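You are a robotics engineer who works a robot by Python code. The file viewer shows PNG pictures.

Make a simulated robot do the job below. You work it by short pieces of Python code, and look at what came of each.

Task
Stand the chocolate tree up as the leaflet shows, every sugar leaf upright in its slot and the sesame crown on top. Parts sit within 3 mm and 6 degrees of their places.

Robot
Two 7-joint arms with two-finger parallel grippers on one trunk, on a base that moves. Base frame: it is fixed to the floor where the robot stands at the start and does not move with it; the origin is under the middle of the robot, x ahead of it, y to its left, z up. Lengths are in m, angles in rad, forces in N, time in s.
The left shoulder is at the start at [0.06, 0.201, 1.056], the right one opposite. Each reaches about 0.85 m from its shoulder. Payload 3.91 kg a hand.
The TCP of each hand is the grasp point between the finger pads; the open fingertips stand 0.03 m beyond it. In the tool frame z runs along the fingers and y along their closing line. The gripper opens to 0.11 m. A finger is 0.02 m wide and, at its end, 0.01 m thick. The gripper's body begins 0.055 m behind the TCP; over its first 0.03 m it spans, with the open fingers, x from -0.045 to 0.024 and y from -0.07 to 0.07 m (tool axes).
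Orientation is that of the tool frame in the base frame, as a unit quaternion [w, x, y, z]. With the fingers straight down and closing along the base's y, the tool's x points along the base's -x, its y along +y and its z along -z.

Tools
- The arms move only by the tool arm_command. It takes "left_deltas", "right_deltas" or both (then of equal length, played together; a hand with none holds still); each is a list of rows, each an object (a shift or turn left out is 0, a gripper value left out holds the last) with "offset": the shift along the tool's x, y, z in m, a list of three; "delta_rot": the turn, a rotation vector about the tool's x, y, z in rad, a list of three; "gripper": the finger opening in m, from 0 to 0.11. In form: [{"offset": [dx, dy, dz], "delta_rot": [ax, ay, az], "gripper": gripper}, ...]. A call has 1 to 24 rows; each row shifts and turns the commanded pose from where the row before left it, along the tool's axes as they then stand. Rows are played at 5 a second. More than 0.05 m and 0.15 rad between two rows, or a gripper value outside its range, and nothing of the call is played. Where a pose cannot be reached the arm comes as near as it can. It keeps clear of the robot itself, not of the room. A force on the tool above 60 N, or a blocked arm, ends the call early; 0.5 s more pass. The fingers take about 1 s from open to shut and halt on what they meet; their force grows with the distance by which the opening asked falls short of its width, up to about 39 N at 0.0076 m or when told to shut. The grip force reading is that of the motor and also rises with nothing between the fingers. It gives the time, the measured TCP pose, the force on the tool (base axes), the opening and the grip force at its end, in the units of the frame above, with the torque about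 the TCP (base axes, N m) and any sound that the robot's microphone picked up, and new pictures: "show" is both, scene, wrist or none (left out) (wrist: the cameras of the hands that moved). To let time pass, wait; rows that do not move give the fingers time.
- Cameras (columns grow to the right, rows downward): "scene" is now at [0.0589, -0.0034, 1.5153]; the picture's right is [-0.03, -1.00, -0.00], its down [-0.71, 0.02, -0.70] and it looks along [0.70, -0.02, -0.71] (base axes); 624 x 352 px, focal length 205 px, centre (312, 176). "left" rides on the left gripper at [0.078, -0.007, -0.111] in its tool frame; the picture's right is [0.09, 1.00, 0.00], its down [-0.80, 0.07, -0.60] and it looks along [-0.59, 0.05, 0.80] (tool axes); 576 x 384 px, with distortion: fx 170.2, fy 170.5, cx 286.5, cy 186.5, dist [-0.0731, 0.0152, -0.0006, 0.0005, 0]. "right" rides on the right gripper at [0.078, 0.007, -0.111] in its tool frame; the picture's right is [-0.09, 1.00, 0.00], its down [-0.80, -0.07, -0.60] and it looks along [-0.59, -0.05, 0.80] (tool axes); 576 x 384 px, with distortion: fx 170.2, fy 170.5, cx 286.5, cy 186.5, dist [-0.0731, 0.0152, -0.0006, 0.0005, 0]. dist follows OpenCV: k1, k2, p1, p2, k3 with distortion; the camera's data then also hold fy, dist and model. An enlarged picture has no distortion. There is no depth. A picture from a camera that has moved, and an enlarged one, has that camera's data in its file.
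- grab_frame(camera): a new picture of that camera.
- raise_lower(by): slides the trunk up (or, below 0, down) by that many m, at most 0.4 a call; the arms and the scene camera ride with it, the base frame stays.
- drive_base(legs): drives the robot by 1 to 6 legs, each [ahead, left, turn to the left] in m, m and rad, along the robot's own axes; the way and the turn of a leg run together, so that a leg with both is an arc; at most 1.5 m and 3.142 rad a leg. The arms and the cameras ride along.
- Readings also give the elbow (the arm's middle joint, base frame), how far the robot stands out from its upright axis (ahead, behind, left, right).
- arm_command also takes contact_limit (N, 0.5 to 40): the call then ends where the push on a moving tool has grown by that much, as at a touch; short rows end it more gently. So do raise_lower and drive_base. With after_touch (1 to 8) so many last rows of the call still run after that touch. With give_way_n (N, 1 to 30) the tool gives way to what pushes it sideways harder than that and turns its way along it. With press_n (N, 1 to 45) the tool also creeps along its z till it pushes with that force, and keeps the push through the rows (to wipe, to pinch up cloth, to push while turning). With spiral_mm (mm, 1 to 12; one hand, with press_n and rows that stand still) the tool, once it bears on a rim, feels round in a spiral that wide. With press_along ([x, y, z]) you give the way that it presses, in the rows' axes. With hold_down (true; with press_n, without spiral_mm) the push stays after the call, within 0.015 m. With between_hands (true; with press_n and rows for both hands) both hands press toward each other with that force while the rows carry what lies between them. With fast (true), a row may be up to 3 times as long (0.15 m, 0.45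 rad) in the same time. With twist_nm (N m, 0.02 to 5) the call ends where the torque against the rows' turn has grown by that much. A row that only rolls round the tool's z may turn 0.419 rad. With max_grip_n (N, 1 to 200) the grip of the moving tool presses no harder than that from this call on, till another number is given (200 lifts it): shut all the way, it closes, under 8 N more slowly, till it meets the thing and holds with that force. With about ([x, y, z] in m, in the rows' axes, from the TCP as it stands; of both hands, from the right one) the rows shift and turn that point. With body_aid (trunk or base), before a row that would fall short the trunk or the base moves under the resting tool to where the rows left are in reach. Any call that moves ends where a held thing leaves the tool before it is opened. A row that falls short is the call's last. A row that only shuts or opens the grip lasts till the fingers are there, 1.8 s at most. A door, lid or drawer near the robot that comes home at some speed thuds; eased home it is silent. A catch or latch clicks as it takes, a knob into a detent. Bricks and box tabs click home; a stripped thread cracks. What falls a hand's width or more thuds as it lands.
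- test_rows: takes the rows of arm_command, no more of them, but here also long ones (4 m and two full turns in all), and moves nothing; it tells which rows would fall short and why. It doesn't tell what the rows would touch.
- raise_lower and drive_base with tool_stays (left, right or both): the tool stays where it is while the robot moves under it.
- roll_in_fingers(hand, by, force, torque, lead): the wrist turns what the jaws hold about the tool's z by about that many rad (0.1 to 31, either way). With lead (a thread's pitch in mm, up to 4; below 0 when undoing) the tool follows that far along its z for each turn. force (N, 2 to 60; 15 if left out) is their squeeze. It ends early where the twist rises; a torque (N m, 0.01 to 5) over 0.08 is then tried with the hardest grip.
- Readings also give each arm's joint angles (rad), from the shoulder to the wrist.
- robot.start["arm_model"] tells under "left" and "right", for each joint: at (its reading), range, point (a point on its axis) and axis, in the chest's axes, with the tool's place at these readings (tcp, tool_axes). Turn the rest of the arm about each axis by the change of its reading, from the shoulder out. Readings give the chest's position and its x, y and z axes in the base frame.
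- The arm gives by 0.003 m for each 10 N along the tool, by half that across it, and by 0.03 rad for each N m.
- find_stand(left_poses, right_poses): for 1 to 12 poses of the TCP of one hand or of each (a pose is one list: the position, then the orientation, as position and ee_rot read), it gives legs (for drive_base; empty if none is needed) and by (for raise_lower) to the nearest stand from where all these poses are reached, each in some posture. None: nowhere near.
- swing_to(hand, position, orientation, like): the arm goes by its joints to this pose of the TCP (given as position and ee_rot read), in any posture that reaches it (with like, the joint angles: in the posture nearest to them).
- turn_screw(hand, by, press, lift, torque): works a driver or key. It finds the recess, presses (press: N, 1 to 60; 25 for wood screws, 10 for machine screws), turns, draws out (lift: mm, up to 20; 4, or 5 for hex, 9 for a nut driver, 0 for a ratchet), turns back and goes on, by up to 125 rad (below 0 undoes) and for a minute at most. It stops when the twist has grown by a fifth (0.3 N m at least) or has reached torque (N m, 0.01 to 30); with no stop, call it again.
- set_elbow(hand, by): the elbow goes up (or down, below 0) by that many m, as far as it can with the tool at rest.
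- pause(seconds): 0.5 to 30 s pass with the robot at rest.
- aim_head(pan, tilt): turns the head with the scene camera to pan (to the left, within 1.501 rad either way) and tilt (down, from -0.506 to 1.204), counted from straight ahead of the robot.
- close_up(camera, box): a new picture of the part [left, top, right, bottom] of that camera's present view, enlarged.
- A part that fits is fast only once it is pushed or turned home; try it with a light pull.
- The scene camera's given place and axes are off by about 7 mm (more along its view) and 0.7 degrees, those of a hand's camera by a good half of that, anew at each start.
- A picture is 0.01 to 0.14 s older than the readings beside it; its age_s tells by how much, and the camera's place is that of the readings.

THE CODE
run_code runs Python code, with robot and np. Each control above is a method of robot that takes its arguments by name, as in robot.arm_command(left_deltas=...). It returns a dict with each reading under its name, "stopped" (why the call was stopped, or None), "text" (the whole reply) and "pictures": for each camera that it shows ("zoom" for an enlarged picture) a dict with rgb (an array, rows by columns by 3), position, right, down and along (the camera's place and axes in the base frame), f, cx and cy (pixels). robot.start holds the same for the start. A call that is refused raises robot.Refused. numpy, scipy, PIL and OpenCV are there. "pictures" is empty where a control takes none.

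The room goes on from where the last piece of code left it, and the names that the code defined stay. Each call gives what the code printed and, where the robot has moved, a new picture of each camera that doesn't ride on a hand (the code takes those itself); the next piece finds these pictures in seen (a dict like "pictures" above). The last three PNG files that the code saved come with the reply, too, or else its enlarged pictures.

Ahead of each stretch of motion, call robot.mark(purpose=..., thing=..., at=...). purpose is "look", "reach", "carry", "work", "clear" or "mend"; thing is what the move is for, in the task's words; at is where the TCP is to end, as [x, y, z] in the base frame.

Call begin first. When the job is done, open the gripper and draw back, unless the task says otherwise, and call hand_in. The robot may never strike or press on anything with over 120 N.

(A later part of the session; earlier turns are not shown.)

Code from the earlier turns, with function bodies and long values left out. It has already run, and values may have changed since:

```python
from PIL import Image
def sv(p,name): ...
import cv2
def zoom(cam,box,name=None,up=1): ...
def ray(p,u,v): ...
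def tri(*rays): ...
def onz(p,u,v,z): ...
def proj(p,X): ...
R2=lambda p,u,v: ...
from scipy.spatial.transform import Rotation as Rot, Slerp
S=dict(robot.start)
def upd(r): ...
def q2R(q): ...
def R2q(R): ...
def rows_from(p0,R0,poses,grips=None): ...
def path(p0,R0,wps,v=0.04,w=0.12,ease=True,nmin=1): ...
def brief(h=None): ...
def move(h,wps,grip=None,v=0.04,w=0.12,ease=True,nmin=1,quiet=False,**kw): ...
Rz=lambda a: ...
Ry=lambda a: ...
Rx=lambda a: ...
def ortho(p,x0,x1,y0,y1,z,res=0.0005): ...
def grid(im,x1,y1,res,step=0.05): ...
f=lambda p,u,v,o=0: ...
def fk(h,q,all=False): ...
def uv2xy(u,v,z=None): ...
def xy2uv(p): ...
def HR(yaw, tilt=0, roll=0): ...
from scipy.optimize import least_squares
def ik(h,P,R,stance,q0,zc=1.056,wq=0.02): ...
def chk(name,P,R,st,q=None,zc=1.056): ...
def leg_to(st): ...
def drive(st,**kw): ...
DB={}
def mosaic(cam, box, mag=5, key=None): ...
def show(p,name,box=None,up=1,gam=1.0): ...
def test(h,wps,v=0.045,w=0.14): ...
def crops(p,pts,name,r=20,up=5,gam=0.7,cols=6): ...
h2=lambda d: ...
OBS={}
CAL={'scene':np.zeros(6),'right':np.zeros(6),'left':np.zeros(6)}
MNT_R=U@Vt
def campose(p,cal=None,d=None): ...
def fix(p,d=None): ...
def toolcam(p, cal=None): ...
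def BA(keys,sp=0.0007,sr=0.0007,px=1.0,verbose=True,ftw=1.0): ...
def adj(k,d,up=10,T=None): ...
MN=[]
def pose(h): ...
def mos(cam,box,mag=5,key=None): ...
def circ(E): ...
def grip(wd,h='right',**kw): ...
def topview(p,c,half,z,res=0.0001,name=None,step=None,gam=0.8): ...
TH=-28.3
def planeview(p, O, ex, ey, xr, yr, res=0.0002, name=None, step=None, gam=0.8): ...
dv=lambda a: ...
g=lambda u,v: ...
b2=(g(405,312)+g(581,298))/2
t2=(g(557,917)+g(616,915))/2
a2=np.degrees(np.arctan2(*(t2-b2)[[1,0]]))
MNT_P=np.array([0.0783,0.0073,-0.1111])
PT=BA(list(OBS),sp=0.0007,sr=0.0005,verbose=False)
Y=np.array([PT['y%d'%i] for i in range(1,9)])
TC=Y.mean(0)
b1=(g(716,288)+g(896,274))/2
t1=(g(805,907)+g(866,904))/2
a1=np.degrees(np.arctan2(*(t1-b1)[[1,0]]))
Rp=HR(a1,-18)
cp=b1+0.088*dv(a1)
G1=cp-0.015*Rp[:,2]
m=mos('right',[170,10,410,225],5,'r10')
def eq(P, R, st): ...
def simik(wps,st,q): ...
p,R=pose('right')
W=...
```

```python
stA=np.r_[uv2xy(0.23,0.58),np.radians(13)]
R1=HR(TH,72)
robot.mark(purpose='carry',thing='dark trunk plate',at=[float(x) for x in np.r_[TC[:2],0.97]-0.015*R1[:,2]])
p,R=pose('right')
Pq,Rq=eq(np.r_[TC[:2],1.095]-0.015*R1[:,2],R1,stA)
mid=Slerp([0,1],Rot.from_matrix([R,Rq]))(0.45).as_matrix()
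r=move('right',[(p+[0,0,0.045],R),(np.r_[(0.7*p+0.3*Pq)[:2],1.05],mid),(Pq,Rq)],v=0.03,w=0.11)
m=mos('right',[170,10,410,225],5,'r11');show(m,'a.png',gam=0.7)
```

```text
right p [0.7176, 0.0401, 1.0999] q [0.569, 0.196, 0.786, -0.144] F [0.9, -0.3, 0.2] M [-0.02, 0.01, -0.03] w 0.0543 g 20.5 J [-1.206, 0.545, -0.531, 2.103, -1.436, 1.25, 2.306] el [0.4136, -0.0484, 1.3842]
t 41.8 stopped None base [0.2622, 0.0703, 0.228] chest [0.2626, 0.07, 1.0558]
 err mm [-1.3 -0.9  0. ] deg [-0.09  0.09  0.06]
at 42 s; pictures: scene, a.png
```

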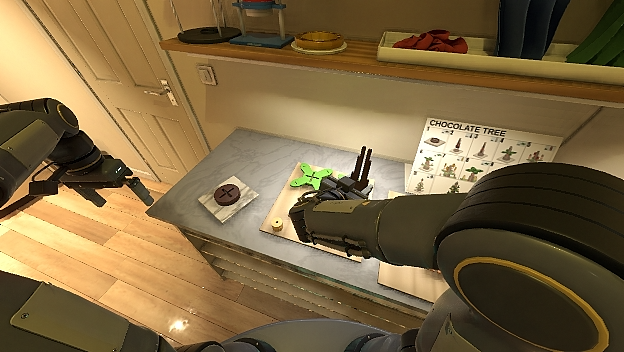

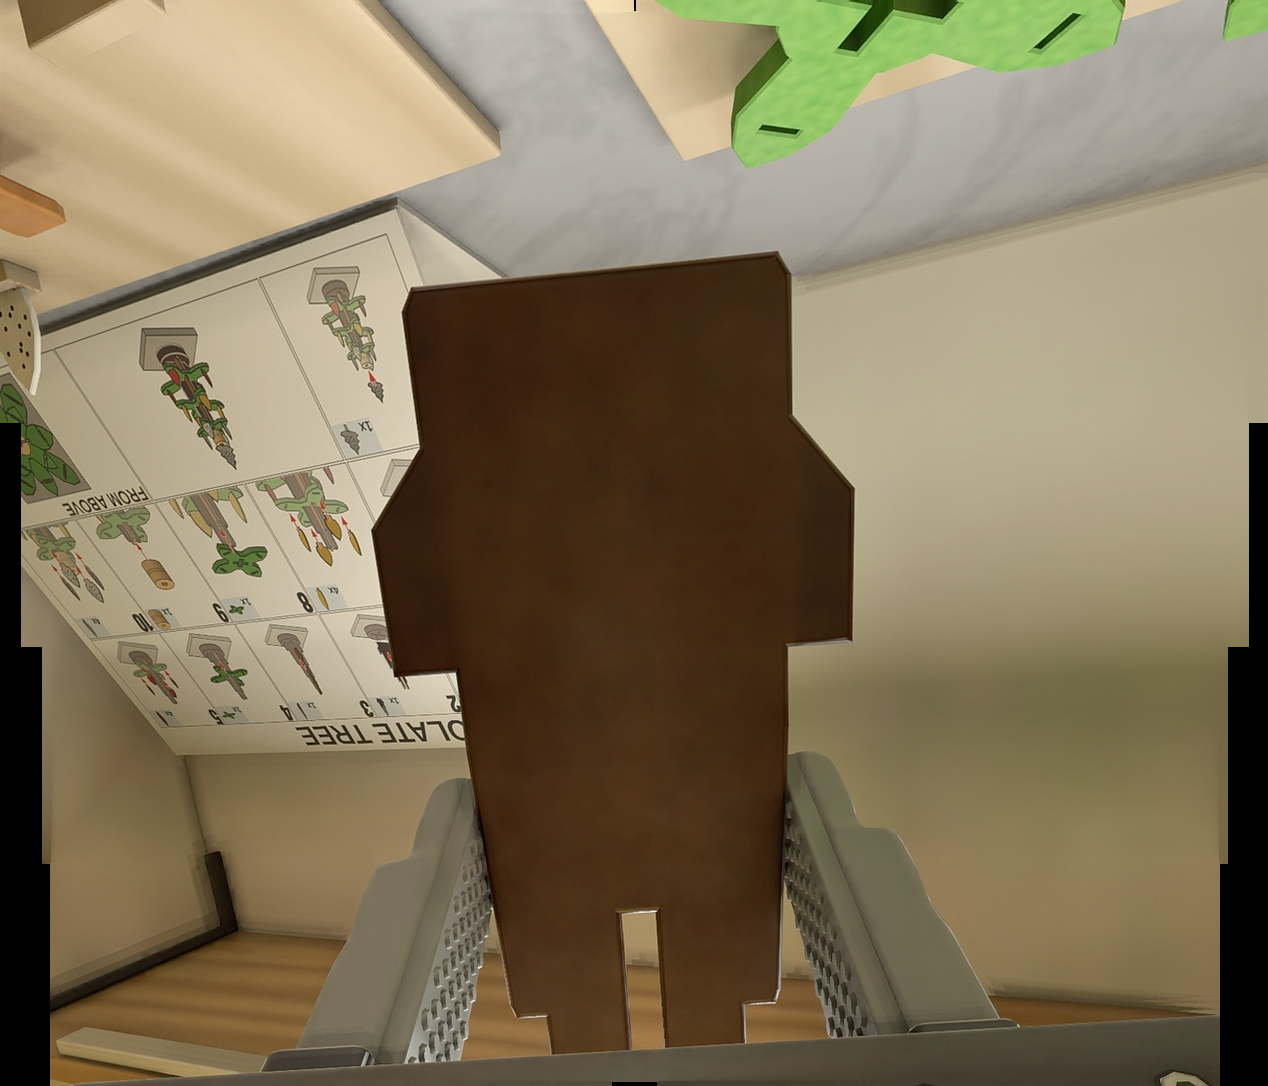

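```python
def toolpose(p):
    # tool pose that goes with a (fixed) picture
    t=toolcam(p);Rc=np.array([p['right'],p['down'],p['along']]).T;Rt=np.array([t['right'],t['down'],t['along']]).T
    R=Rc@Rt.T;return p['position']-R@t['position'],R
m=DB['r10'];z=0.8888
pts=[g(*a) for a in[(412,290),(778,253),(395,677),(852,641),(516,1017),(775,1003),(372,531),(854,490)]]
mid=[(pts[i]+pts[i+1])/2 for i in(0,2,4,6)];print([np.linalg.norm(pts[i]-pts[i+1]).round(4) for i in(0,2,4,6)])
ax=mid[2]-mid[0];aa=np.degrees(np.arctan2(ax[1],ax[0]));print(aa,np.linalg.norm(ax),np.linalg.norm(mid[1]-mid[0]),[np.degrees(np.arctan2(*(pts[i+1]-pts[i])[[1,0]]))-90 for i in(0,2,4,6)])
tp,tR=toolpose(m)
O=mid[0].copy();O[2]=0.887
# part frame: x = normal away from the hand, y = width, z = up along the plate
Rpl=np.array([[0,0,-1.],dv(aa+90),dv(aa)]).T
HELD=(tR.T@(O-tp),tR.T@Rpl);print(HELD[0],np.linalg.det(Rpl),np.degrees(Rot.from_matrix(HR(0,72)@HELD[1]).as_rotvec()))
def tool_for(O,Rw,held=None):
    h=held or HELD;R=Rw@h[1].T;return np.array(O)-R@h[0],R
r=drive(stA)
P,R=tool_for(np.r_[TC[:2],0.915],Rz(TH));print(P)
test('right',[(P,R),(P-[0,0,0.04],R)])
r=move('right',[(P,R)],v=0.025)
m=mos('right',[170,0,410,200],5,'r12');show(m,'a.png',gam=0.7)
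```

```text
[np.float64(0.0543), np.float64(0.0775), np.float64(0.0505), np.float64(0.0774)]
-8.49179807181355 0.12055610545299178 0.05496460598692734 [np.float64(-8.345084144017193), np.float64(-8.357808107677428), np.float64(-8.661730728335186), np.float64(-8.469003281966451)]
[0.08396899 0.0005663  0.04280288] 0.9999999999999999 [ 0.42177877  0.28641961 -0.15943345]
right p [0.7552, 0.5214, 1.1] q [0.569, 0.196, 0.786, -0.143] F [-0.6, 0.1, -0.3] M [0.02, 0.03, 0.04] w 0.0543 g 21.1 J [-1.206, 0.541, -0.532, 2.107, -1.438, 1.248, 2.306] el [0.4512, 0.4317, 1.3869]
t 44.7 stopped None base [0.3024, 0.5508, 0.228] chest [0.3005, 0.5512, 1.0554]
[0.75426296 0.51861634 1.00801292]
every row is in reach
right p [0.7559, 0.5186, 1.009] q [0.571, 0.195, 0.784, -0.145] F [0.6, -0.6, 0.2] M [0.01, 0.03, -0.03] w 0.0543 g 20.9 J [-1.112, 0.808, -0.501, 2.18, -1.524, 1.145, 2.655] el [0.478, 0.5154, 1.3503]
t 46.1 stopped None base [0.3024, 0.5507, 0.228] chest [0.3002, 0.5523, 1.0564]
 err mm [ 0.6 -0.9 -0. ] deg [ 0.12 -0.   -0.06]
at 46 s; pictures: scene, a.png
```

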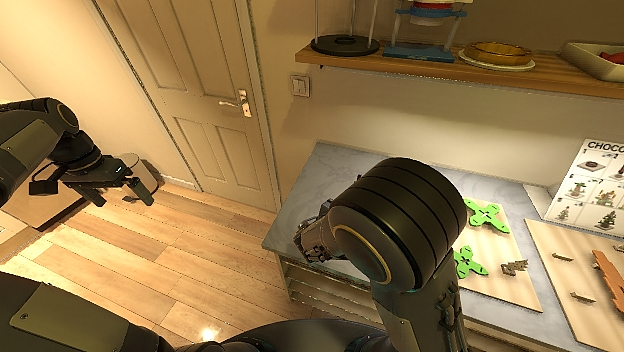

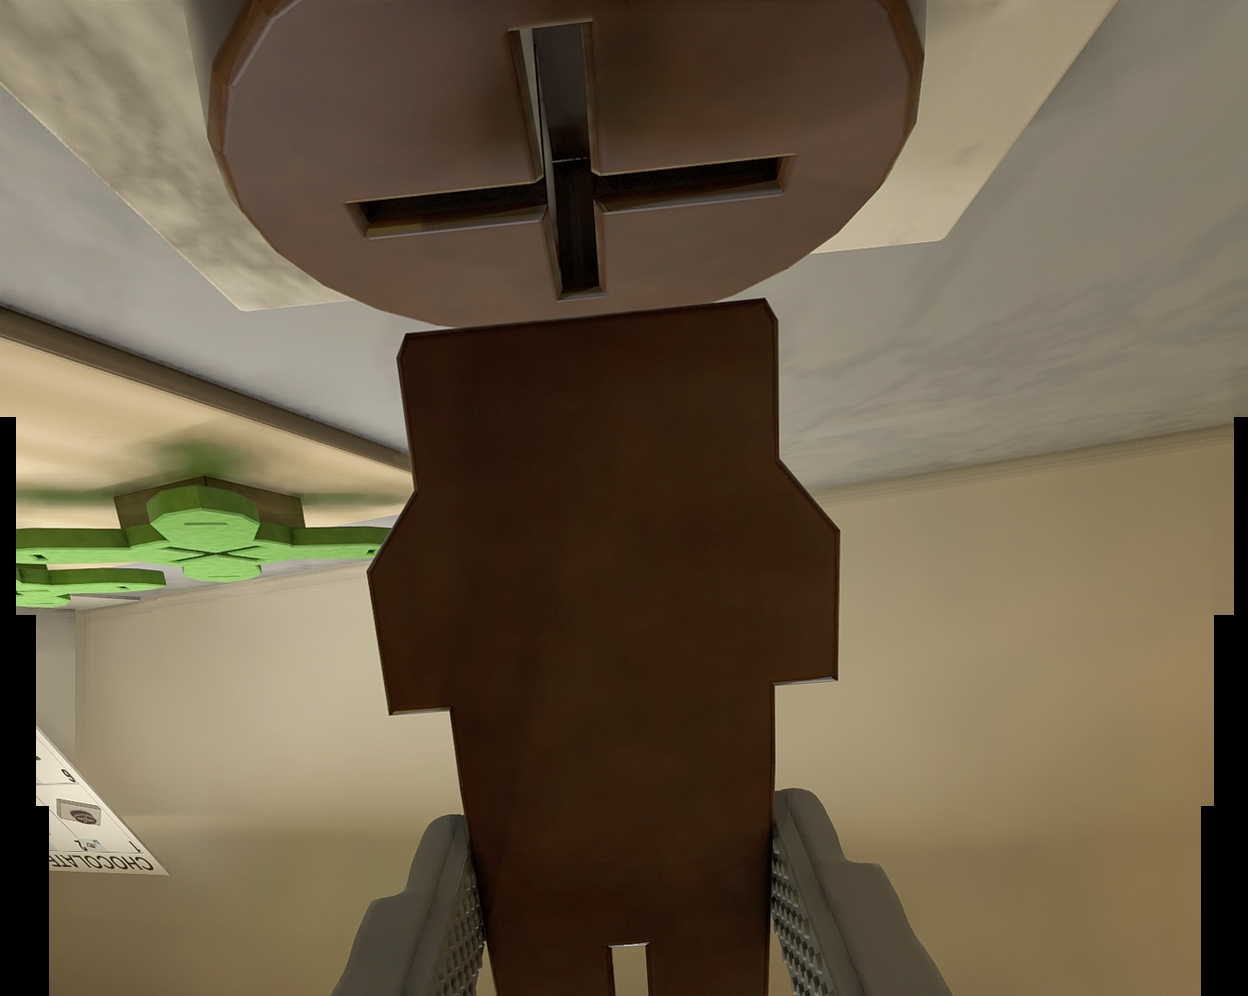

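```python
ims=[planeview(DB[k],b1,dv(a1-90),dv(a1),(-.05,.08),(-.01,.14),0.00025,step=0.01) for k in('r8','r9','r10')]
Image.fromarray(np.hstack(ims)).save('a.png')
for k in('r8','r9','r10','r12'): print(k,DB[k]['f'],DB[k]['cx'],DB[k]['cy'],DB[k]['position'])
for b in([170,10,285,87],[230,100,345,177],[230,150,345,227]):
    t=robot.close_up(camera='right',box=b);print(t['text'],{k:v for k,v in t['pictures']['zoom'].items() if k not in('rgb','position','right','down','along')},t['pictures']['zoom']['rgb'].shape)
```

```text
r8 782.9000000000001 803.8956593862317 836.0384987558751 [ 0.72038238 -0.14336605  1.17697156]
r9 795.7 608.4448364422818 789.6768586104354 [ 0.69515199 -0.13613779  1.06030015]
r10 797.05 617.7164988274244 898.2068492205821 [ 0.68501781 -0.13454724  1.0293764 ]
r12 781.0 607.9984732824427 931.8885496183207 [0.64435723 0.58073621 0.96644708]
4.26 times; it has an f, cx and cy of its own {'f': 724.9, 'cx': 561.8, 'cy': 816.9, 'age_s': 0.1} (384, 576, 3)
4.85 times; it has an f, cx and cy of its own {'f': 825.9, 'cx': 283.3, 'cy': 429.9, 'age_s': 0.1} (384, 576, 3)
4.94 times; it has an f, cx and cy of its own {'f': 840.5, 'cx': 282.9, 'cy': 181.7, 'age_s': 0.1} (384, 576, 3)
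at 46 s; pictures: a.png
```

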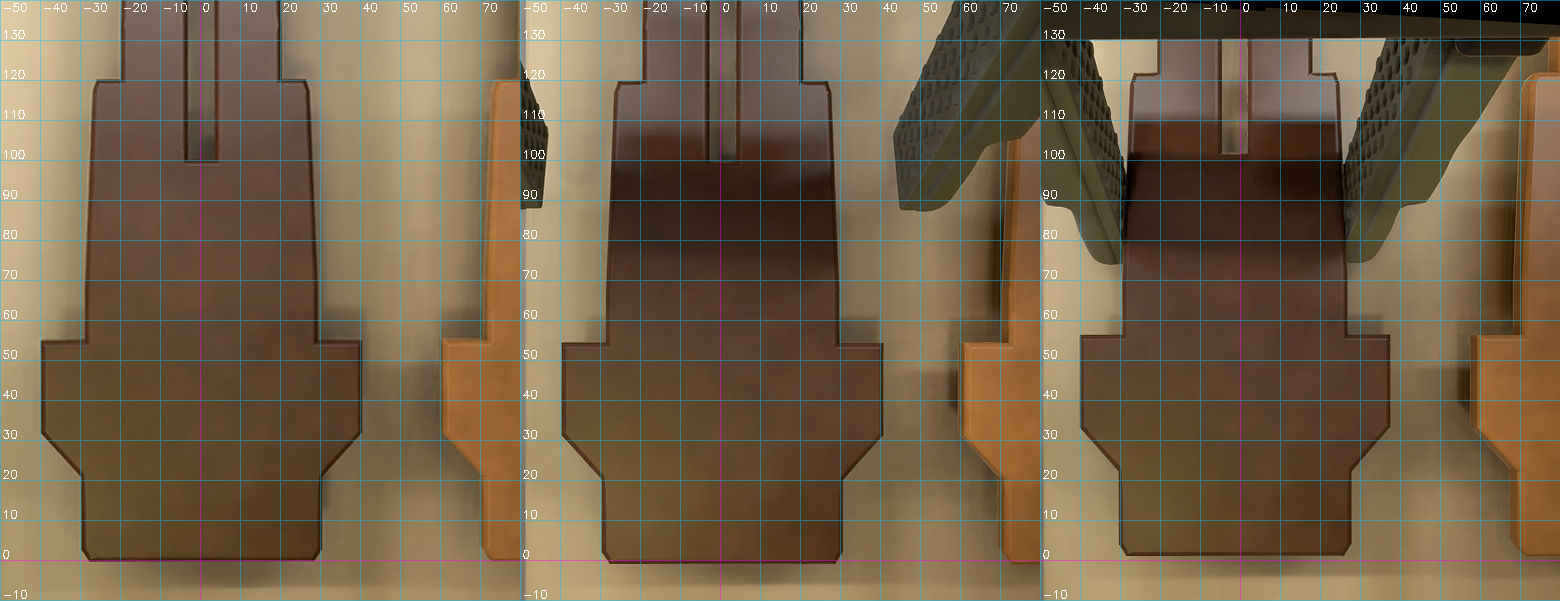

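```python
def pnp(p,X,uv,sp=0.003,sr=0.0015,verbose=True):
    # correct a picture's pose so that the known points X fall on uv
    X=np.array(X);uv=np.array(uv,float);pos0,R0=campose(p)
    def res(d):
        c=(X-(pos0+d[:3]))@(Rot.from_rotvec(d[3:]).as_matrix()@R0)
        return np.r_[(np.c_[p['cx']+p['f']*c[:,0]/c[:,2],p['cy']+p['f']*c[:,1]/c[:,2]]-uv).ravel(),d[:3]/sp,d[3:]/sr]
    s=least_squares(res,np.zeros(6),x_scale=1e-3,loss='soft_l1',f_scale=1.5);fix(p,s.x)
    if verbose: print('pnp mm',(s.x[:3]*1e3).round(2),'deg',np.degrees(s.x[3:]).round(2),'res',s.fun[:-6].round(1))
    return s.x
def draw(p,polys,name=None,box=None,up=1,gam=0.7,col=(0,255,255)):
    im=p['rgb'];x0=y0=0
    if box is not None: im=im[box[1]:box[3],box[0]:box[2]];x0,y0=box[:2]
    im=cv2.resize((255*(im/255.)**gam).astype(np.uint8),None,fx=up,fy=up,interpolation=cv2.INTER_CUBIC)
    for i,P in enumerate(polys):
        uv=np.array([(proj(p,x)-[x0,y0]+.5)*up-.5 for x in P]);c=col[i] if isinstance(col,list) else col
        if len(P)==1: cv2.circle(im,tuple(int(round(a)) for a in uv[0]),2,c,-1)
        else: cv2.polylines(im,[(uv*16).round().astype(np.int32)],False,c,1,cv2.LINE_AA,4)
    if name: Image.fromarray(im).save(name)
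    return im
def cross(a,b): return np.array([(a,b),(b,b),(b,a),(-b,a),(-b,b),(-a,b),(-a,-b),(-b,-b),(-b,-a),(b,-a),(b,-b),(a,-b),(a,b)])
def place(P2,O,R,z=0): return np.c_[np.array(P2),np.full(len(P2),z)]@R.T+O
half=np.array([(0,0),(28,0),(29.7,2.5),(30,21),(40,32),(40,55),(29,55),(29,68),(27.2,117.5),(26,120),(20,120),(20,133),(19,178),(18,180.3),(13,180.3),(13,209),(11,212.5),(0,212.5)])/1e3
PLATE=np.r_[half,half[::-1]*[-1,1]]
def plate3(O,R,x=-0.0019,sq=1): return np.c_[np.full(len(PLATE),x),PLATE[:,0]*sq,PLATE[:,1]]@R.T+O
m=DB['r12'];ob={'y7':(506,31),'y8':(594,20),'y6':(345,204),'y5':(368,239),'y1':(796,153),'y2':(785,192),'y3':(607,296),'y4':(556,300)}
crops(m,ob,'b.png',r=10,up=10,gam=.6,cols=4)
pnp(m,[PT[k] for k in ob],list(ob.values()))
def heldpose(m,held=None):
    h=held or HELD;tp,tR=toolpose(m);return tp+tR@h[0],tR@h[1]
O,Rw=heldpose(m);print('plate rel slot mm',(Rz(TH).T@(O-TC)*1e3).round(2),np.degrees(Rot.from_matrix(Rz(TH).T@Rw).as_rotvec()).round(2))
draw(m,[place(cross(.0322,.0049),TC,Rz(TH)),plate3(O,Rw,sq=0.968)],'a.png')
None
```

```text
pnp mm [-0.84  1.71  0.61] deg [ 0.13 -0.1  -0.06] res [-0.6 -0.6  1.4  0.2 -0.  -1.3 -1.1 -0.5 -0.2  0.6 -1.4  2.3  0.8 -1.2
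  1.6  1.6]
plate rel slot mm [-0.64  0.72 15.77] [ 0.27  0.02 -0.12]
at 46 s; pictures: b.png, a.png
```

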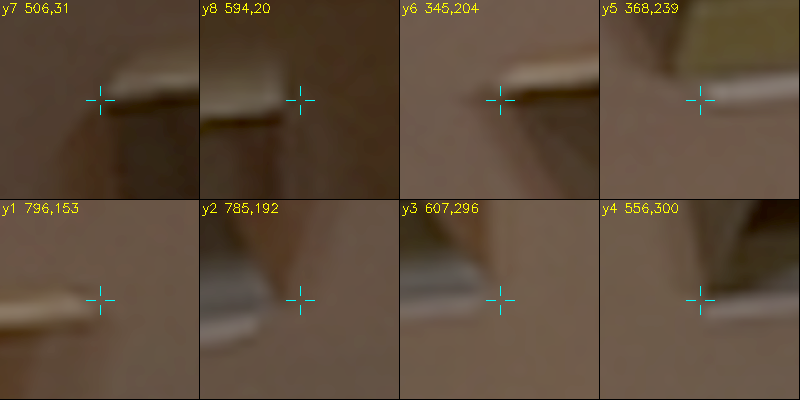

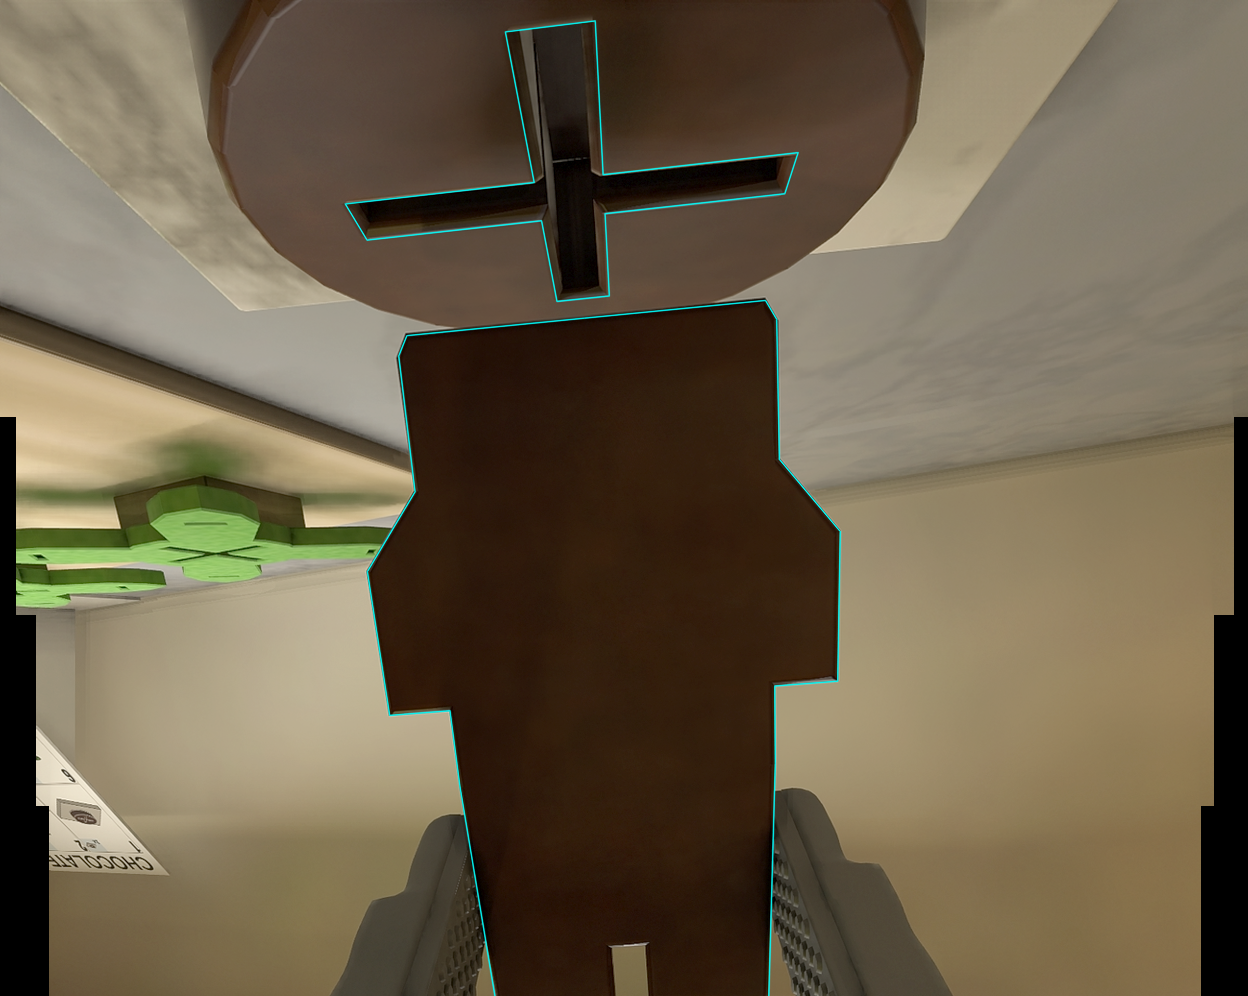

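```python
def rel(wps,about=None,**kw):
    # waypoints as world shifts (and optional world rotation vectors, about a world point) from where the hand is commanded now
    p,R=pose('right');W=[]
    for w_ in wps:
        if isinstance(w_,tuple):
            Q=Rot.from_rotvec(w_[1]).as_matrix();c=p if about is None else np.array(about)
            W.append((c+Q@(p-c)+np.array(w_[0]),Q@R))
        else: W.append((p+np.array(w_),R))
    return move('right',W,**kw)
dR=Rot.from_matrix(Rz(TH)@Rw.T).as_rotvec()
r=rel([(np.r_[(TC-O)[:2],-0.013],dR)],about=O,v=0.005)
m=mos('right',[170,0,410,200],5,'r13')
def track(mnew,mold,ob,X,r=14,s=14):
    # carry picked points over to a new picture by patch matching on the horizontal plane through each point
    out={}
    g1=cv2.cvtColor(mold['rgb'],cv2.COLOR_RGB2GRAY).astype(np.float32);g2=cv2.cvtColor(mnew['rgb'],cv2.COLOR_RGB2GRAY).astype(np.float32)
    for (k,uv),x in zip(ob.items(),X):
        x=onz(mold,*uv,x[2]);c=proj(mnew,x)
        if not(r+s<c[0]<g2.shape[1]-r-s and r+s<c[1]<g2.shape[0]-r-s): continue
        src=np.array([c+d_ for d_ in[(-r,-r),(r,-r),(r,r),(-r,r)]]);dst=np.array([proj(mold,onz(mnew,*a,x[2])) for a in src])
        H=cv2.getPerspectiveTransform((src-c+r).astype(np.float32),dst.astype(np.float32))
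        T=cv2.warpPerspective(g1,H,(2*r+1,2*r+1),flags=cv2.INTER_LINEAR|cv2.WARP_INVERSE_MAP)
        Wn=cv2.getRectSubPix(g2,(2*(r+s)+1,2*(r+s)+1),(float(c[0]),float(c[1])))
        cc=cv2.matchTemplate(Wn,T,cv2.TM_CCOEFF_NORMED);j,i=np.unravel_index(cc.argmax(),cc.shape)
        if cc.max()<0.7 or min(i,j)==0 or max(i,j)==2*s: continue
        di=0.5*(cc[j,i-1]-cc[j,i+1])/(cc[j,i-1]-2*cc[j,i]+cc[j,i+1]);dj=0.5*(cc[j-1,i]-cc[j+1,i])/(cc[j-1,i]-2*cc[j,i]+cc[j+1,i])
        out[k]=(c[0]+i+di-s,c[1]+j+dj-s)
    return out
ob12=ob;ob=track(m,DB['r12'],ob12,[PT[k] for k in ob12],s=18);print(ob.keys())
pnp(m,[PT[k] for k in ob],list(ob.values()))
O,Rw=heldpose(m);print('plate rel slot mm',(Rz(TH).T@(O-TC)*1e3).round(2),np.degrees(Rot.from_matrix(Rz(TH).T@Rw).as_rotvec()).round(2))
draw(m,[place(cross(.0322,.0049),TC,Rz(TH)),plate3(O,Rw,sq=0.968)],'a.png');
```

```text
right p [0.7556, 0.5184, 0.9937] q [0.572, 0.192, 0.783, -0.149] F [-0.3, -0.9, -1.4] M [-0.03, 0.02, -0.03] w 0.0543 g 21.4 J [-1.098, 0.855, -0.496, 2.18, -1.536, 1.138, 2.697] el [0.4856, 0.5273, 1.3421]
t 47.4 stopped None base [0.3024, 0.5507, 0.228] chest [0.3002, 0.5523, 1.0564]
 err mm [-0.2  1.4 -1. ] deg [-0.37 -0.12 -0.13]
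dict_keys(['y7', 'y8', 'y6', 'y5', 'y1', 'y2'])
pnp mm [-0.53  1.05  2.07] deg [ 0.44 -0.08 -0.14] res [-0.5 -0.3  2.5  0.5 -0.2 -2.1 -0.4 -1.   0.3  0.7 -1.   2.4]
plate rel slot mm [0.04 0.24 2.83] [-0.01 -0.11 -0.21]
at 47 s; pictures: scene, a.png
```

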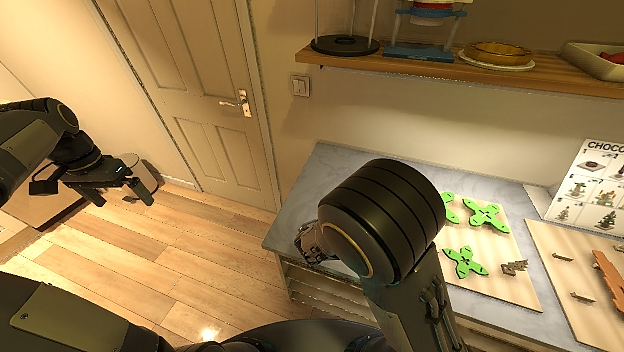

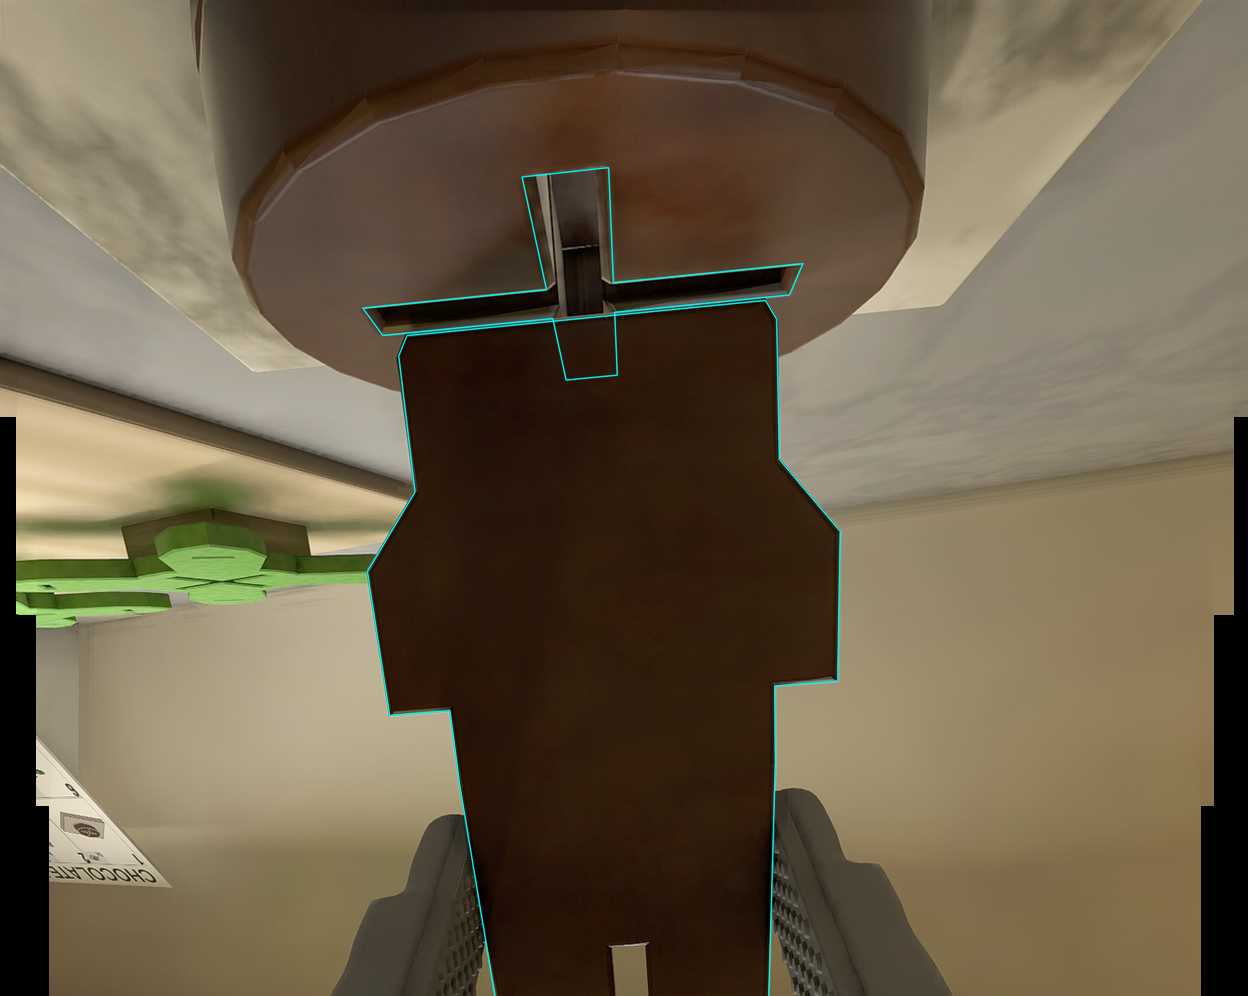

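```python
p0_,_=pose('right')
r=rel([[0,0,-0.027]],v=0.003,contact_limit=6);print(r['text'][:200]);print((pose('right')[0]-p0_)*1e3)
m=mos('right',[170,0,410,200],5,'r14');show(m,'a.png',gam=0.7)
```

```text
right p [0.7549, 0.518, 0.974] q [0.571, 0.193, 0.784, -0.148] F [0.4, 0.5, -1.7] M [-0.02, 0.01, 0.0] w 0.0543 g 20.4 J [-1.077, 0.925, -0.482, 2.18, -1.553, 1.122, 2.775] el [0.4903, 0.5459, 1.3274]
t 50.0 stopped stopped in row 11 (right hand): the force on the tool changed by as much as was asked; the commanded pose now lies on the row's line, as far along as the tool got base [0.3024, 0.5507, 0.228] chest [0.3002, 0.5524, 1.0563]
 err mm [-1.2 -1.   6.7] deg [0.12 0.06 0.  ]
time_s: 50.0
left_position: [0.583, 1.0924, 1.1207]
left_ee_rot: [-0.001, -0.113, 0.994, 0.0]
left_ft_force: [-0.8, 0.0, 0.6]
left_moment: [0.01, 0.01, -0.03]
left_grip_width: 0.1101
left_grasp_force:
[ -1.15595741  -0.9816109  -20.25087697]
at 50 s; pictures: scene, a.png
```

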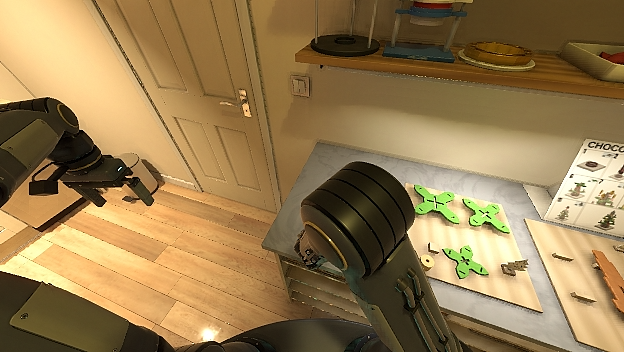

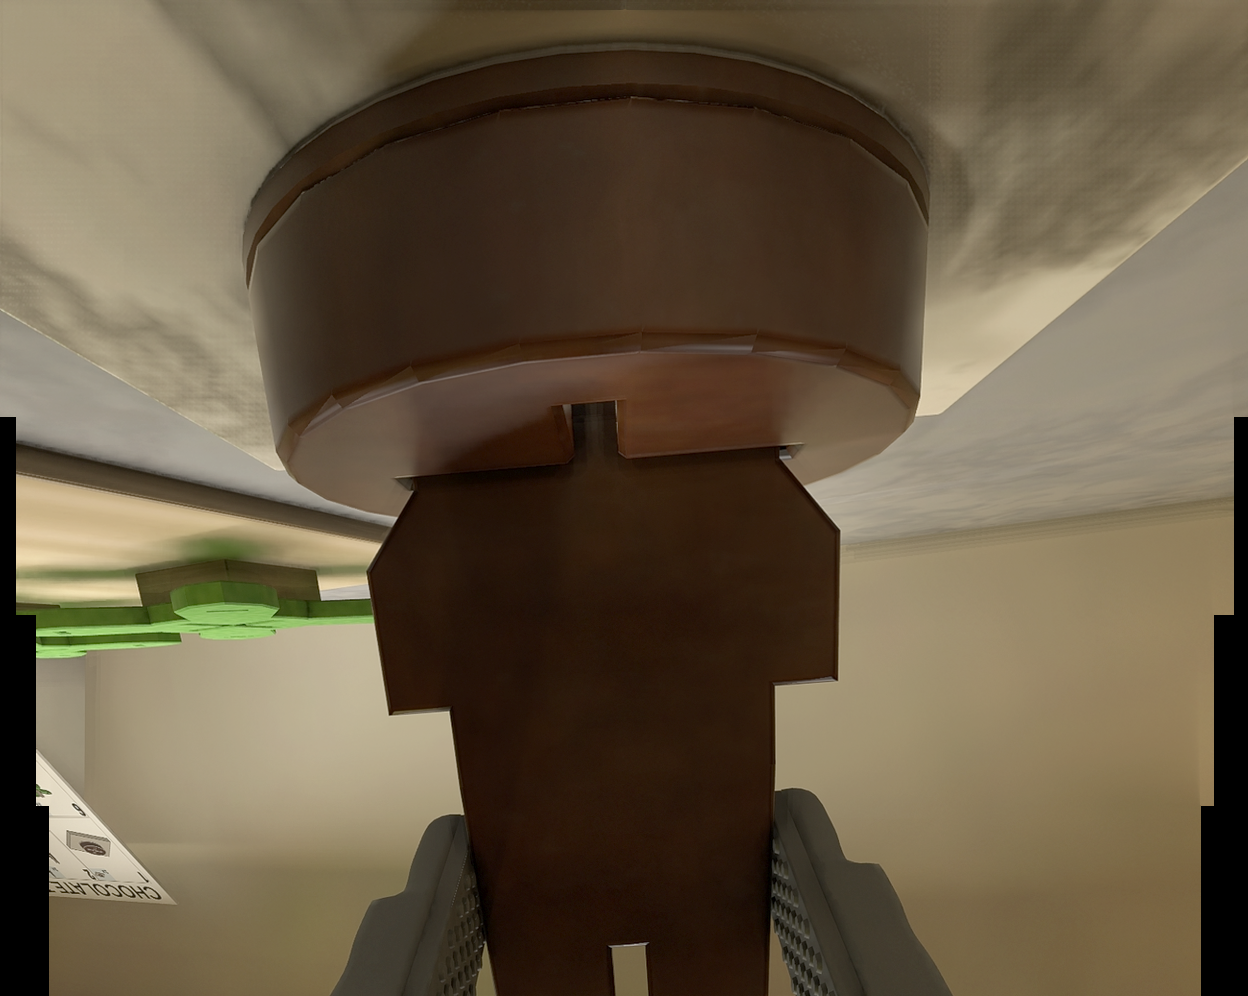

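```python
ob={'y6':(393,478),'y1':(804,443),'y7':(551,406),'y8':(624,400)}
crops(m,ob,'b.png',r=10,up=10,gam=.6,cols=4)
pnp(m,[PT[k] for k in ob],list(ob.values()))
O,Rw=heldpose(m);print('plate rel slot mm',(Rz(TH).T@(O-TC)*1e3).round(2),np.degrees(Rot.from_matrix(Rz(TH).T@Rw).as_rotvec()).round(2))
th=np.linspace(0,2*np.pi,60)
draw(m,[place(cross(.0322,.0049),TC,Rz(TH)),plate3(O,Rw,sq=0.968),place(np.c_[np.cos(th),np.sin(th)]*0.047,TC,Rz(0),-0.025)],'a.png');
r=upd(robot.pause(seconds=0.6));brief('right')
```

```text
pnp mm [-0.56  1.61 -0.28] deg [ 0.04 -0.03 -0.02] res [ 0.1 -0.8 -0.4  1.  -1.9 -0.1  4.9 -0. ]
plate rel slot mm [ -0.84  -0.61 -19.43] [-0.31 -0.14 -0.09]
right p [0.7549, 0.5179, 0.9741] q [0.571, 0.193, 0.784, -0.148] F [0.1, -0.3, -1.0] M [0.0, 0.0, 0.02] w 0.0543 g 20.8 J [-1.077, 0.925, -0.482, 2.182, -1.553, 1.124, 2.775] el [0.4927, 0.5481, 1.3302]
t 50.6 stopped None base [0.3024, 0.5507, 0.228] chest [0.3003, 0.5524, 1.0564]
at 51 s; pictures: scene, b.png, a.png
```

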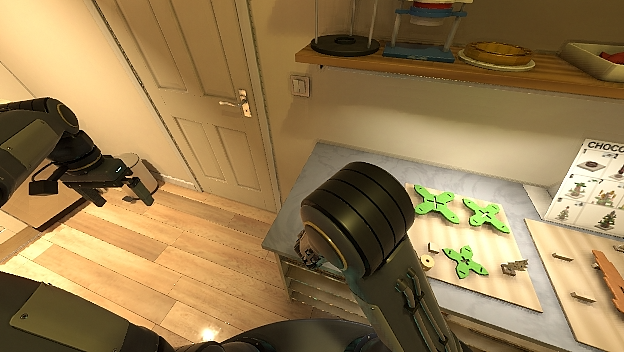

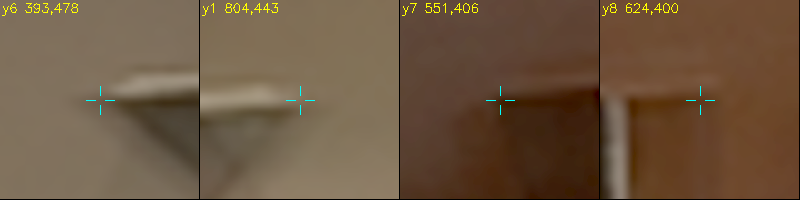

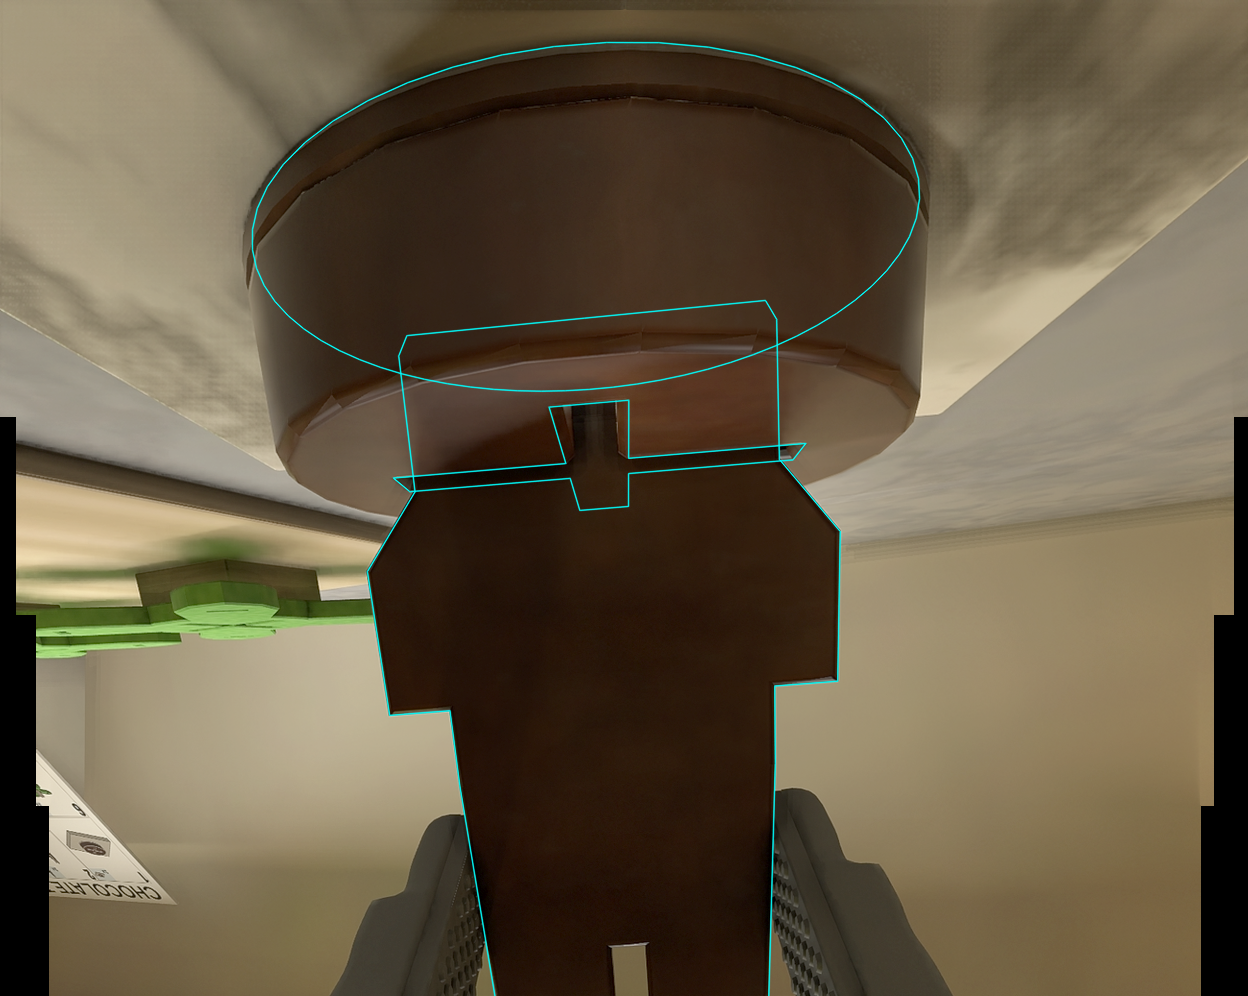

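```python
from scipy.spatial import cKDTree
def boxpts(lo,hi,s=0.004):
    ax=[np.linspace(a,b,max(2,int(np.ceil((b-a)/s))+1)) for a,b in zip(lo,hi)]
    G=np.stack(np.meshgrid(*ax,indexing='ij'),-1).reshape(-1,3);k=np.any((G<=np.array(lo)+1e-9)|(G>=np.array(hi)-1e-9),1);return G[k]
def handpts(w,fingers=True):
    P=[boxpts((-.045,-max(.06,w/2+.016),-.085),(.024,max(.06,w/2+.016),-.055)),boxpts((-.04,-.062,-.125),(.03,.062,-.085),.006)]
    t=np.linspace(0,2*np.pi,40);P+=[np.c_[.046*np.cos(t),.046*np.sin(t),np.full(40,z)] for z in np.arange(-.26,-.12,.008)]
    P+=[boxpts((-.02,-.016,-.034),(.02,.016,.003))@MNT_R.T+MNT_P,boxpts((.04,-.012,-.155),(.09,.016,-.13),.006)]
    if fingers:
        for s_ in(1,-1): P+=[boxpts((-.01,w/2,.008),(.01,w/2+.011,.03),.003)*[1,s_,1],boxpts((-.011,w/2,-.055),(.011,w/2+.017,.008),.004)*[1,s_,1]]
    return np.vstack(P)
from matplotlib.path import Path as MP
def fillpoly(P2,s=0.003):
    lo,hi=P2.min(0),P2.max(0);G=np.stack(np.meshgrid(np.arange(lo[0],hi[0],s),np.arange(lo[1],hi[1],s)),-1).reshape(-1,2)
    G=G[MP(P2).contains_points(G)];E=[np.linspace(a,b,max(2,int(np.linalg.norm(a-b)/s)+1)) for a,b in zip(P2[:-1],P2[1:])]
    return np.vstack([G]+E)
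PL2=fillpoly(PLATE);PL3=np.vstack([np.c_[np.full(len(PL2),x),PL2] for x in(-.003,.003)])
OBST={'plate1':PL3@Rz(TH).T+TC-[0,0,.02],'slab':boxpts((-.084,-.084,-.04),(.084,.084,-.025),.008)@Rz(TH).T+TC,'disc':boxpts((-.04,-.04,-.02),(.04,.04,0),.008)+TC,
      'crown':boxpts((-.004,-.03,-.07),(.004,.03,0))@Rz(-8).T+PT['crown'],'cap':boxpts((-.02,-.02,-.034),(.02,.02,0))+PT['cap']}
def clear(wps,w,extra=None,start=None,fingers=True,skip=(),shift=None):
    p0,R0=start or pose('right');H=handpts(w,fingers)
    if extra is not None: H=np.vstack([H,extra])
    tr={k:cKDTree(v) for k,v in OBST.items() if k not in skip};out={}
    for i,(p,R) in enumerate([(p0,R0)]+path(p0,R0,wps,0.012,0.06,False)):
        W=H@R.T+p
        for k,t in tr.items():
            d_=t.query(W,distance_upper_bound=0.06)[0];j=d_.argmin()
            if d_[j]<out.get(k,(1,))[0]: out[k]=(round(d_[j],4),i,H[j].round(3))
        if W[:,2].min()-0.866<out.get('table',(1,))[0]: out['table']=(round(W[:,2].min()-0.866,4),i)
    print({k:v for k,v in out.items()})
robot.mark(purpose='clear',thing='dark trunk plate',at=[0.69,0.55,1.0])
r=grip(0.078)
m=mos('right',[170,0,410,200],5,'r15');draw(m,[],'a.png',up=0.7)
p,R=pose('right')
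stP2=np.r_[uv2xy(0.25,0.05),np.radians(13)]
m=DB['r8'];z=0.8888
b2=(g(405,312)+g(581,298))/2;t2=(g(557,917)+g(616,915))/2;a2=np.degrees(np.arctan2(*(t2-b2)[[1,0]]))
Rp2=HR(a2,-18);cp=b2+0.110*dv(a2);cp[2]=0.887;G2=cp-0.015*Rp2[:,2]
def eqback(P,R,st):
    # pose at the present stance that becomes (P,R) once the robot has driven to st
    return eq(P,R,st)
Pq,Rq=eq(G2-0.125*Rp2[:,2],Rp2,stP2);print(xy2uv(Pq),Pq)
W=[(p-0.06*R[:,2],R),(uv2xy(0.60,0.48,1.03),HR(-18,30)),(Pq,Rq)]
clear(W,0.078);test('right',W)
```

```text
Traceback (most recent call last):
  File "code39", line 12, in <module>
    from matplotlib.path import Path as MP
ModuleNotFoundError: No module named 'matplotlib'
at 51 s; pictures: none, as the robot has not moved
```

```python
def fillpoly(P2,s=0.003):
    lo,hi=P2.min(0),P2.max(0);G=np.stack(np.meshgrid(np.arange(lo[0],hi[0],s),np.arange(lo[1],hi[1],s)),-1).reshape(-1,2)
    cn=(P2*1e3).astype(np.float32);G=G[[cv2.pointPolygonTest(cn,(float(a*1e3),float(b*1e3)),False)>0 for a,b in G]]
    E=[np.linspace(a,b,max(2,int(np.linalg.norm(a-b)/s)+1)) for a,b in zip(P2[:-1],P2[1:])]
    return np.vstack([G]+E)
PL2=fillpoly(PLATE);PL3=np.vstack([np.c_[np.full(len(PL2),x),PL2] for x in(-.003,.003)])
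OBST={'plate1':PL3@Rz(TH).T+TC-[0,0,.02],'slab':boxpts((-.084,-.084,-.04),(.084,.084,-.025),.008)@Rz(TH).T+TC,'disc':boxpts((-.04,-.04,-.02),(.04,.04,0),.008)+TC,
      'crown':boxpts((-.004,-.03,-.07),(.004,.03,0))@Rz(-8).T+PT['crown'],'cap':boxpts((-.02,-.02,-.034),(.02,.02,0))+PT['cap']}
def clear(wps,w,extra=None,start=None,fingers=True,skip=()):
    p0,R0=start or pose('right');H=handpts(w,fingers)
    if extra is not None: H=np.vstack([H,extra])
    tr={k:cKDTree(v) for k,v in OBST.items() if k not in skip};out={}
    for i,(p,R) in enumerate([(p0,R0)]+path(p0,R0,wps,0.012,0.06,False)):
        W=H@R.T+p
        for k,t in tr.items():
            d_=t.query(W,distance_upper_bound=0.06)[0];j=d_.argmin()
            if d_[j]<out.get(k,(1,))[0]: out[k]=(round(float(d_[j]),4),i,H[j].round(3).tolist())
        if W[:,2].min()-0.866<out.get('table',(1,))[0]: out['table']=(round(float(W[:,2].min()-0.866),4),i)
    print(out)
robot.mark(purpose='clear',thing='dark trunk plate',at=[0.69,0.55,1.0])
r=grip(0.078)
m=mos('right',[170,0,410,200],5,'r15');draw(m,[],'a.png',up=0.7)
p,R=pose('right')
stP2=np.r_[uv2xy(0.25,0.05),np.radians(13)]
m=DB['r8'];z=0.8888
b2=(g(405,312)+g(581,298))/2;t2=(g(557,917)+g(616,915))/2;a2=np.degrees(np.arctan2(*(t2-b2)[[1,0]]))
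Rp2=HR(a2,-18);cp=b2+0.110*dv(a2);cp[2]=0.887;G2=cp-0.015*Rp2[:,2]
Pq,Rq=eq(G2-0.125*Rp2[:,2],Rp2,stP2);print(xy2uv(Pq),Pq)
W=[(p-0.06*R[:,2],R),(uv2xy(0.60,0.48,1.03),HR(-18,30)),(Pq,Rq)]
clear(W,0.078);test('right',W)
```

```text
right p [0.7548, 0.518, 0.9735] q [0.571, 0.193, 0.784, -0.149] F [-0.3, -0.4, -0.2] M [-0.01, -0.01, 0.03] w 0.0782 g 0.0 J [-1.077, 0.927, -0.48, 2.18, -1.553, 1.122, 2.775] el [0.4954, 0.5455, 1.3301]
t 51.3 stopped None base [0.3024, 0.5507, 0.228] chest [0.3002, 0.5524, 1.0564]
[0.77756621 0.37655237] [0.81766054 0.27898412 1.02014791]
{'plate1': (0.0089, 0, [0.01, 0.039, 0.022]), 'disc': (0.054, 0, [0.01, 0.05, 0.03]), 'table': (0.0386, 0)}
every row is in reach
at 51 s; pictures: scene, a.png
```

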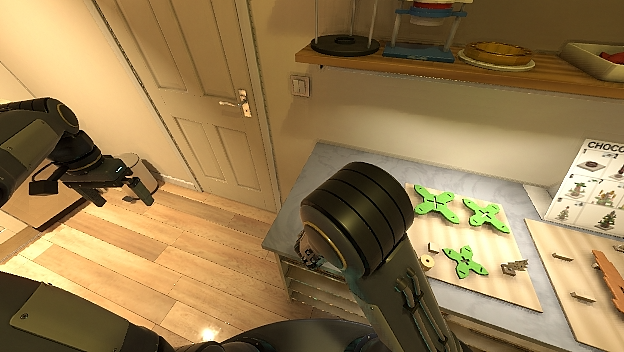

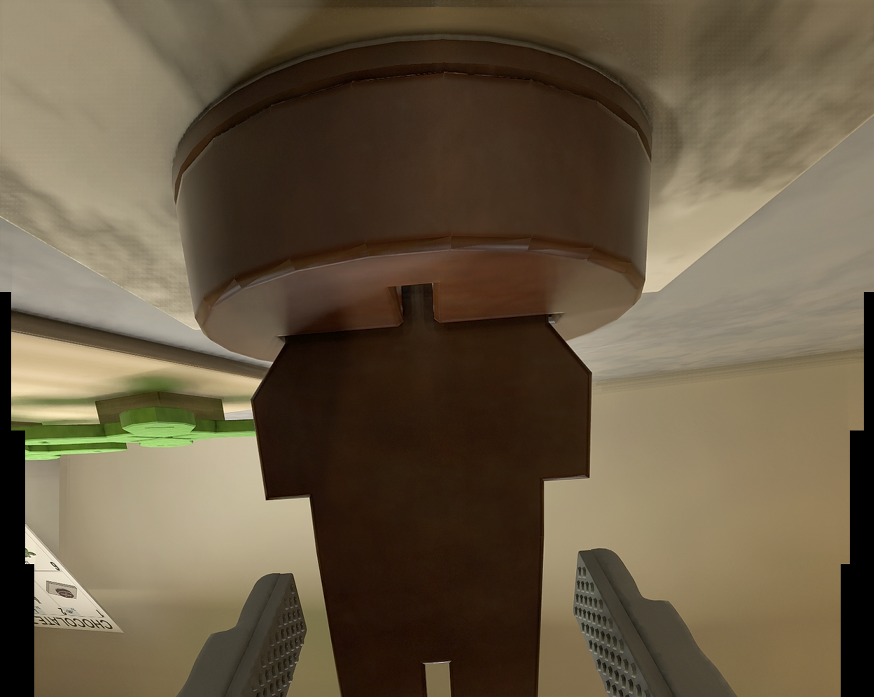

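```python
robot.mark(purpose='reach',thing='milk trunk plate',at=[float(x) for x in G2])
r=move('right',W,v=0.035,w=0.12)
m=mos('scene',[305,165,400,262],6,'s4')
def corrYpts(m,ref='s2'):
    ks=['s2_far','s2_right','s2_near','s2_left']
    ob=track(m,DB[ref],{k:OBS[ref][k] for k in ks},[PT[k] for k in ks],r=8,s=8);print(list(ob))
    pnp(m,[PT[k] for k in ob],list(ob.values()))
corrYpts(m)
draw(m,[plate3(TC-[0,0,.02],Rz(TH),-0.002),place(cross(.0322,.0049),TC,Rz(TH))],'a.png',up=2);
```

```text
right p [0.8197, 0.2825, 1.0174] q [-0.156, 0.074, 0.985, 0.014] F [0.6, -0.1, 0.7] M [0.01, -0.03, 0.0] w 0.0782 g 0.1 J [-0.185, 0.606, -0.794, 1.33, 0.082, 1.503, -0.122] el [0.6009, 0.3489, 1.3278]
t 55.8 stopped None base [0.3024, 0.5507, 0.228] chest [0.3002, 0.551, 1.0559]
 err mm [ 1.3  2.  -2.1] deg [ 0.24 -0.17 -0.03]
['s2_far', 's2_right', 's2_left']
pnp mm [-0.39  0.49  0.13] deg [-0.   -0.    0.01] res [ 0.4 -0.2 -0.2 -0.2 -0.2  0.4]
at 56 s; pictures: scene, a.png
```

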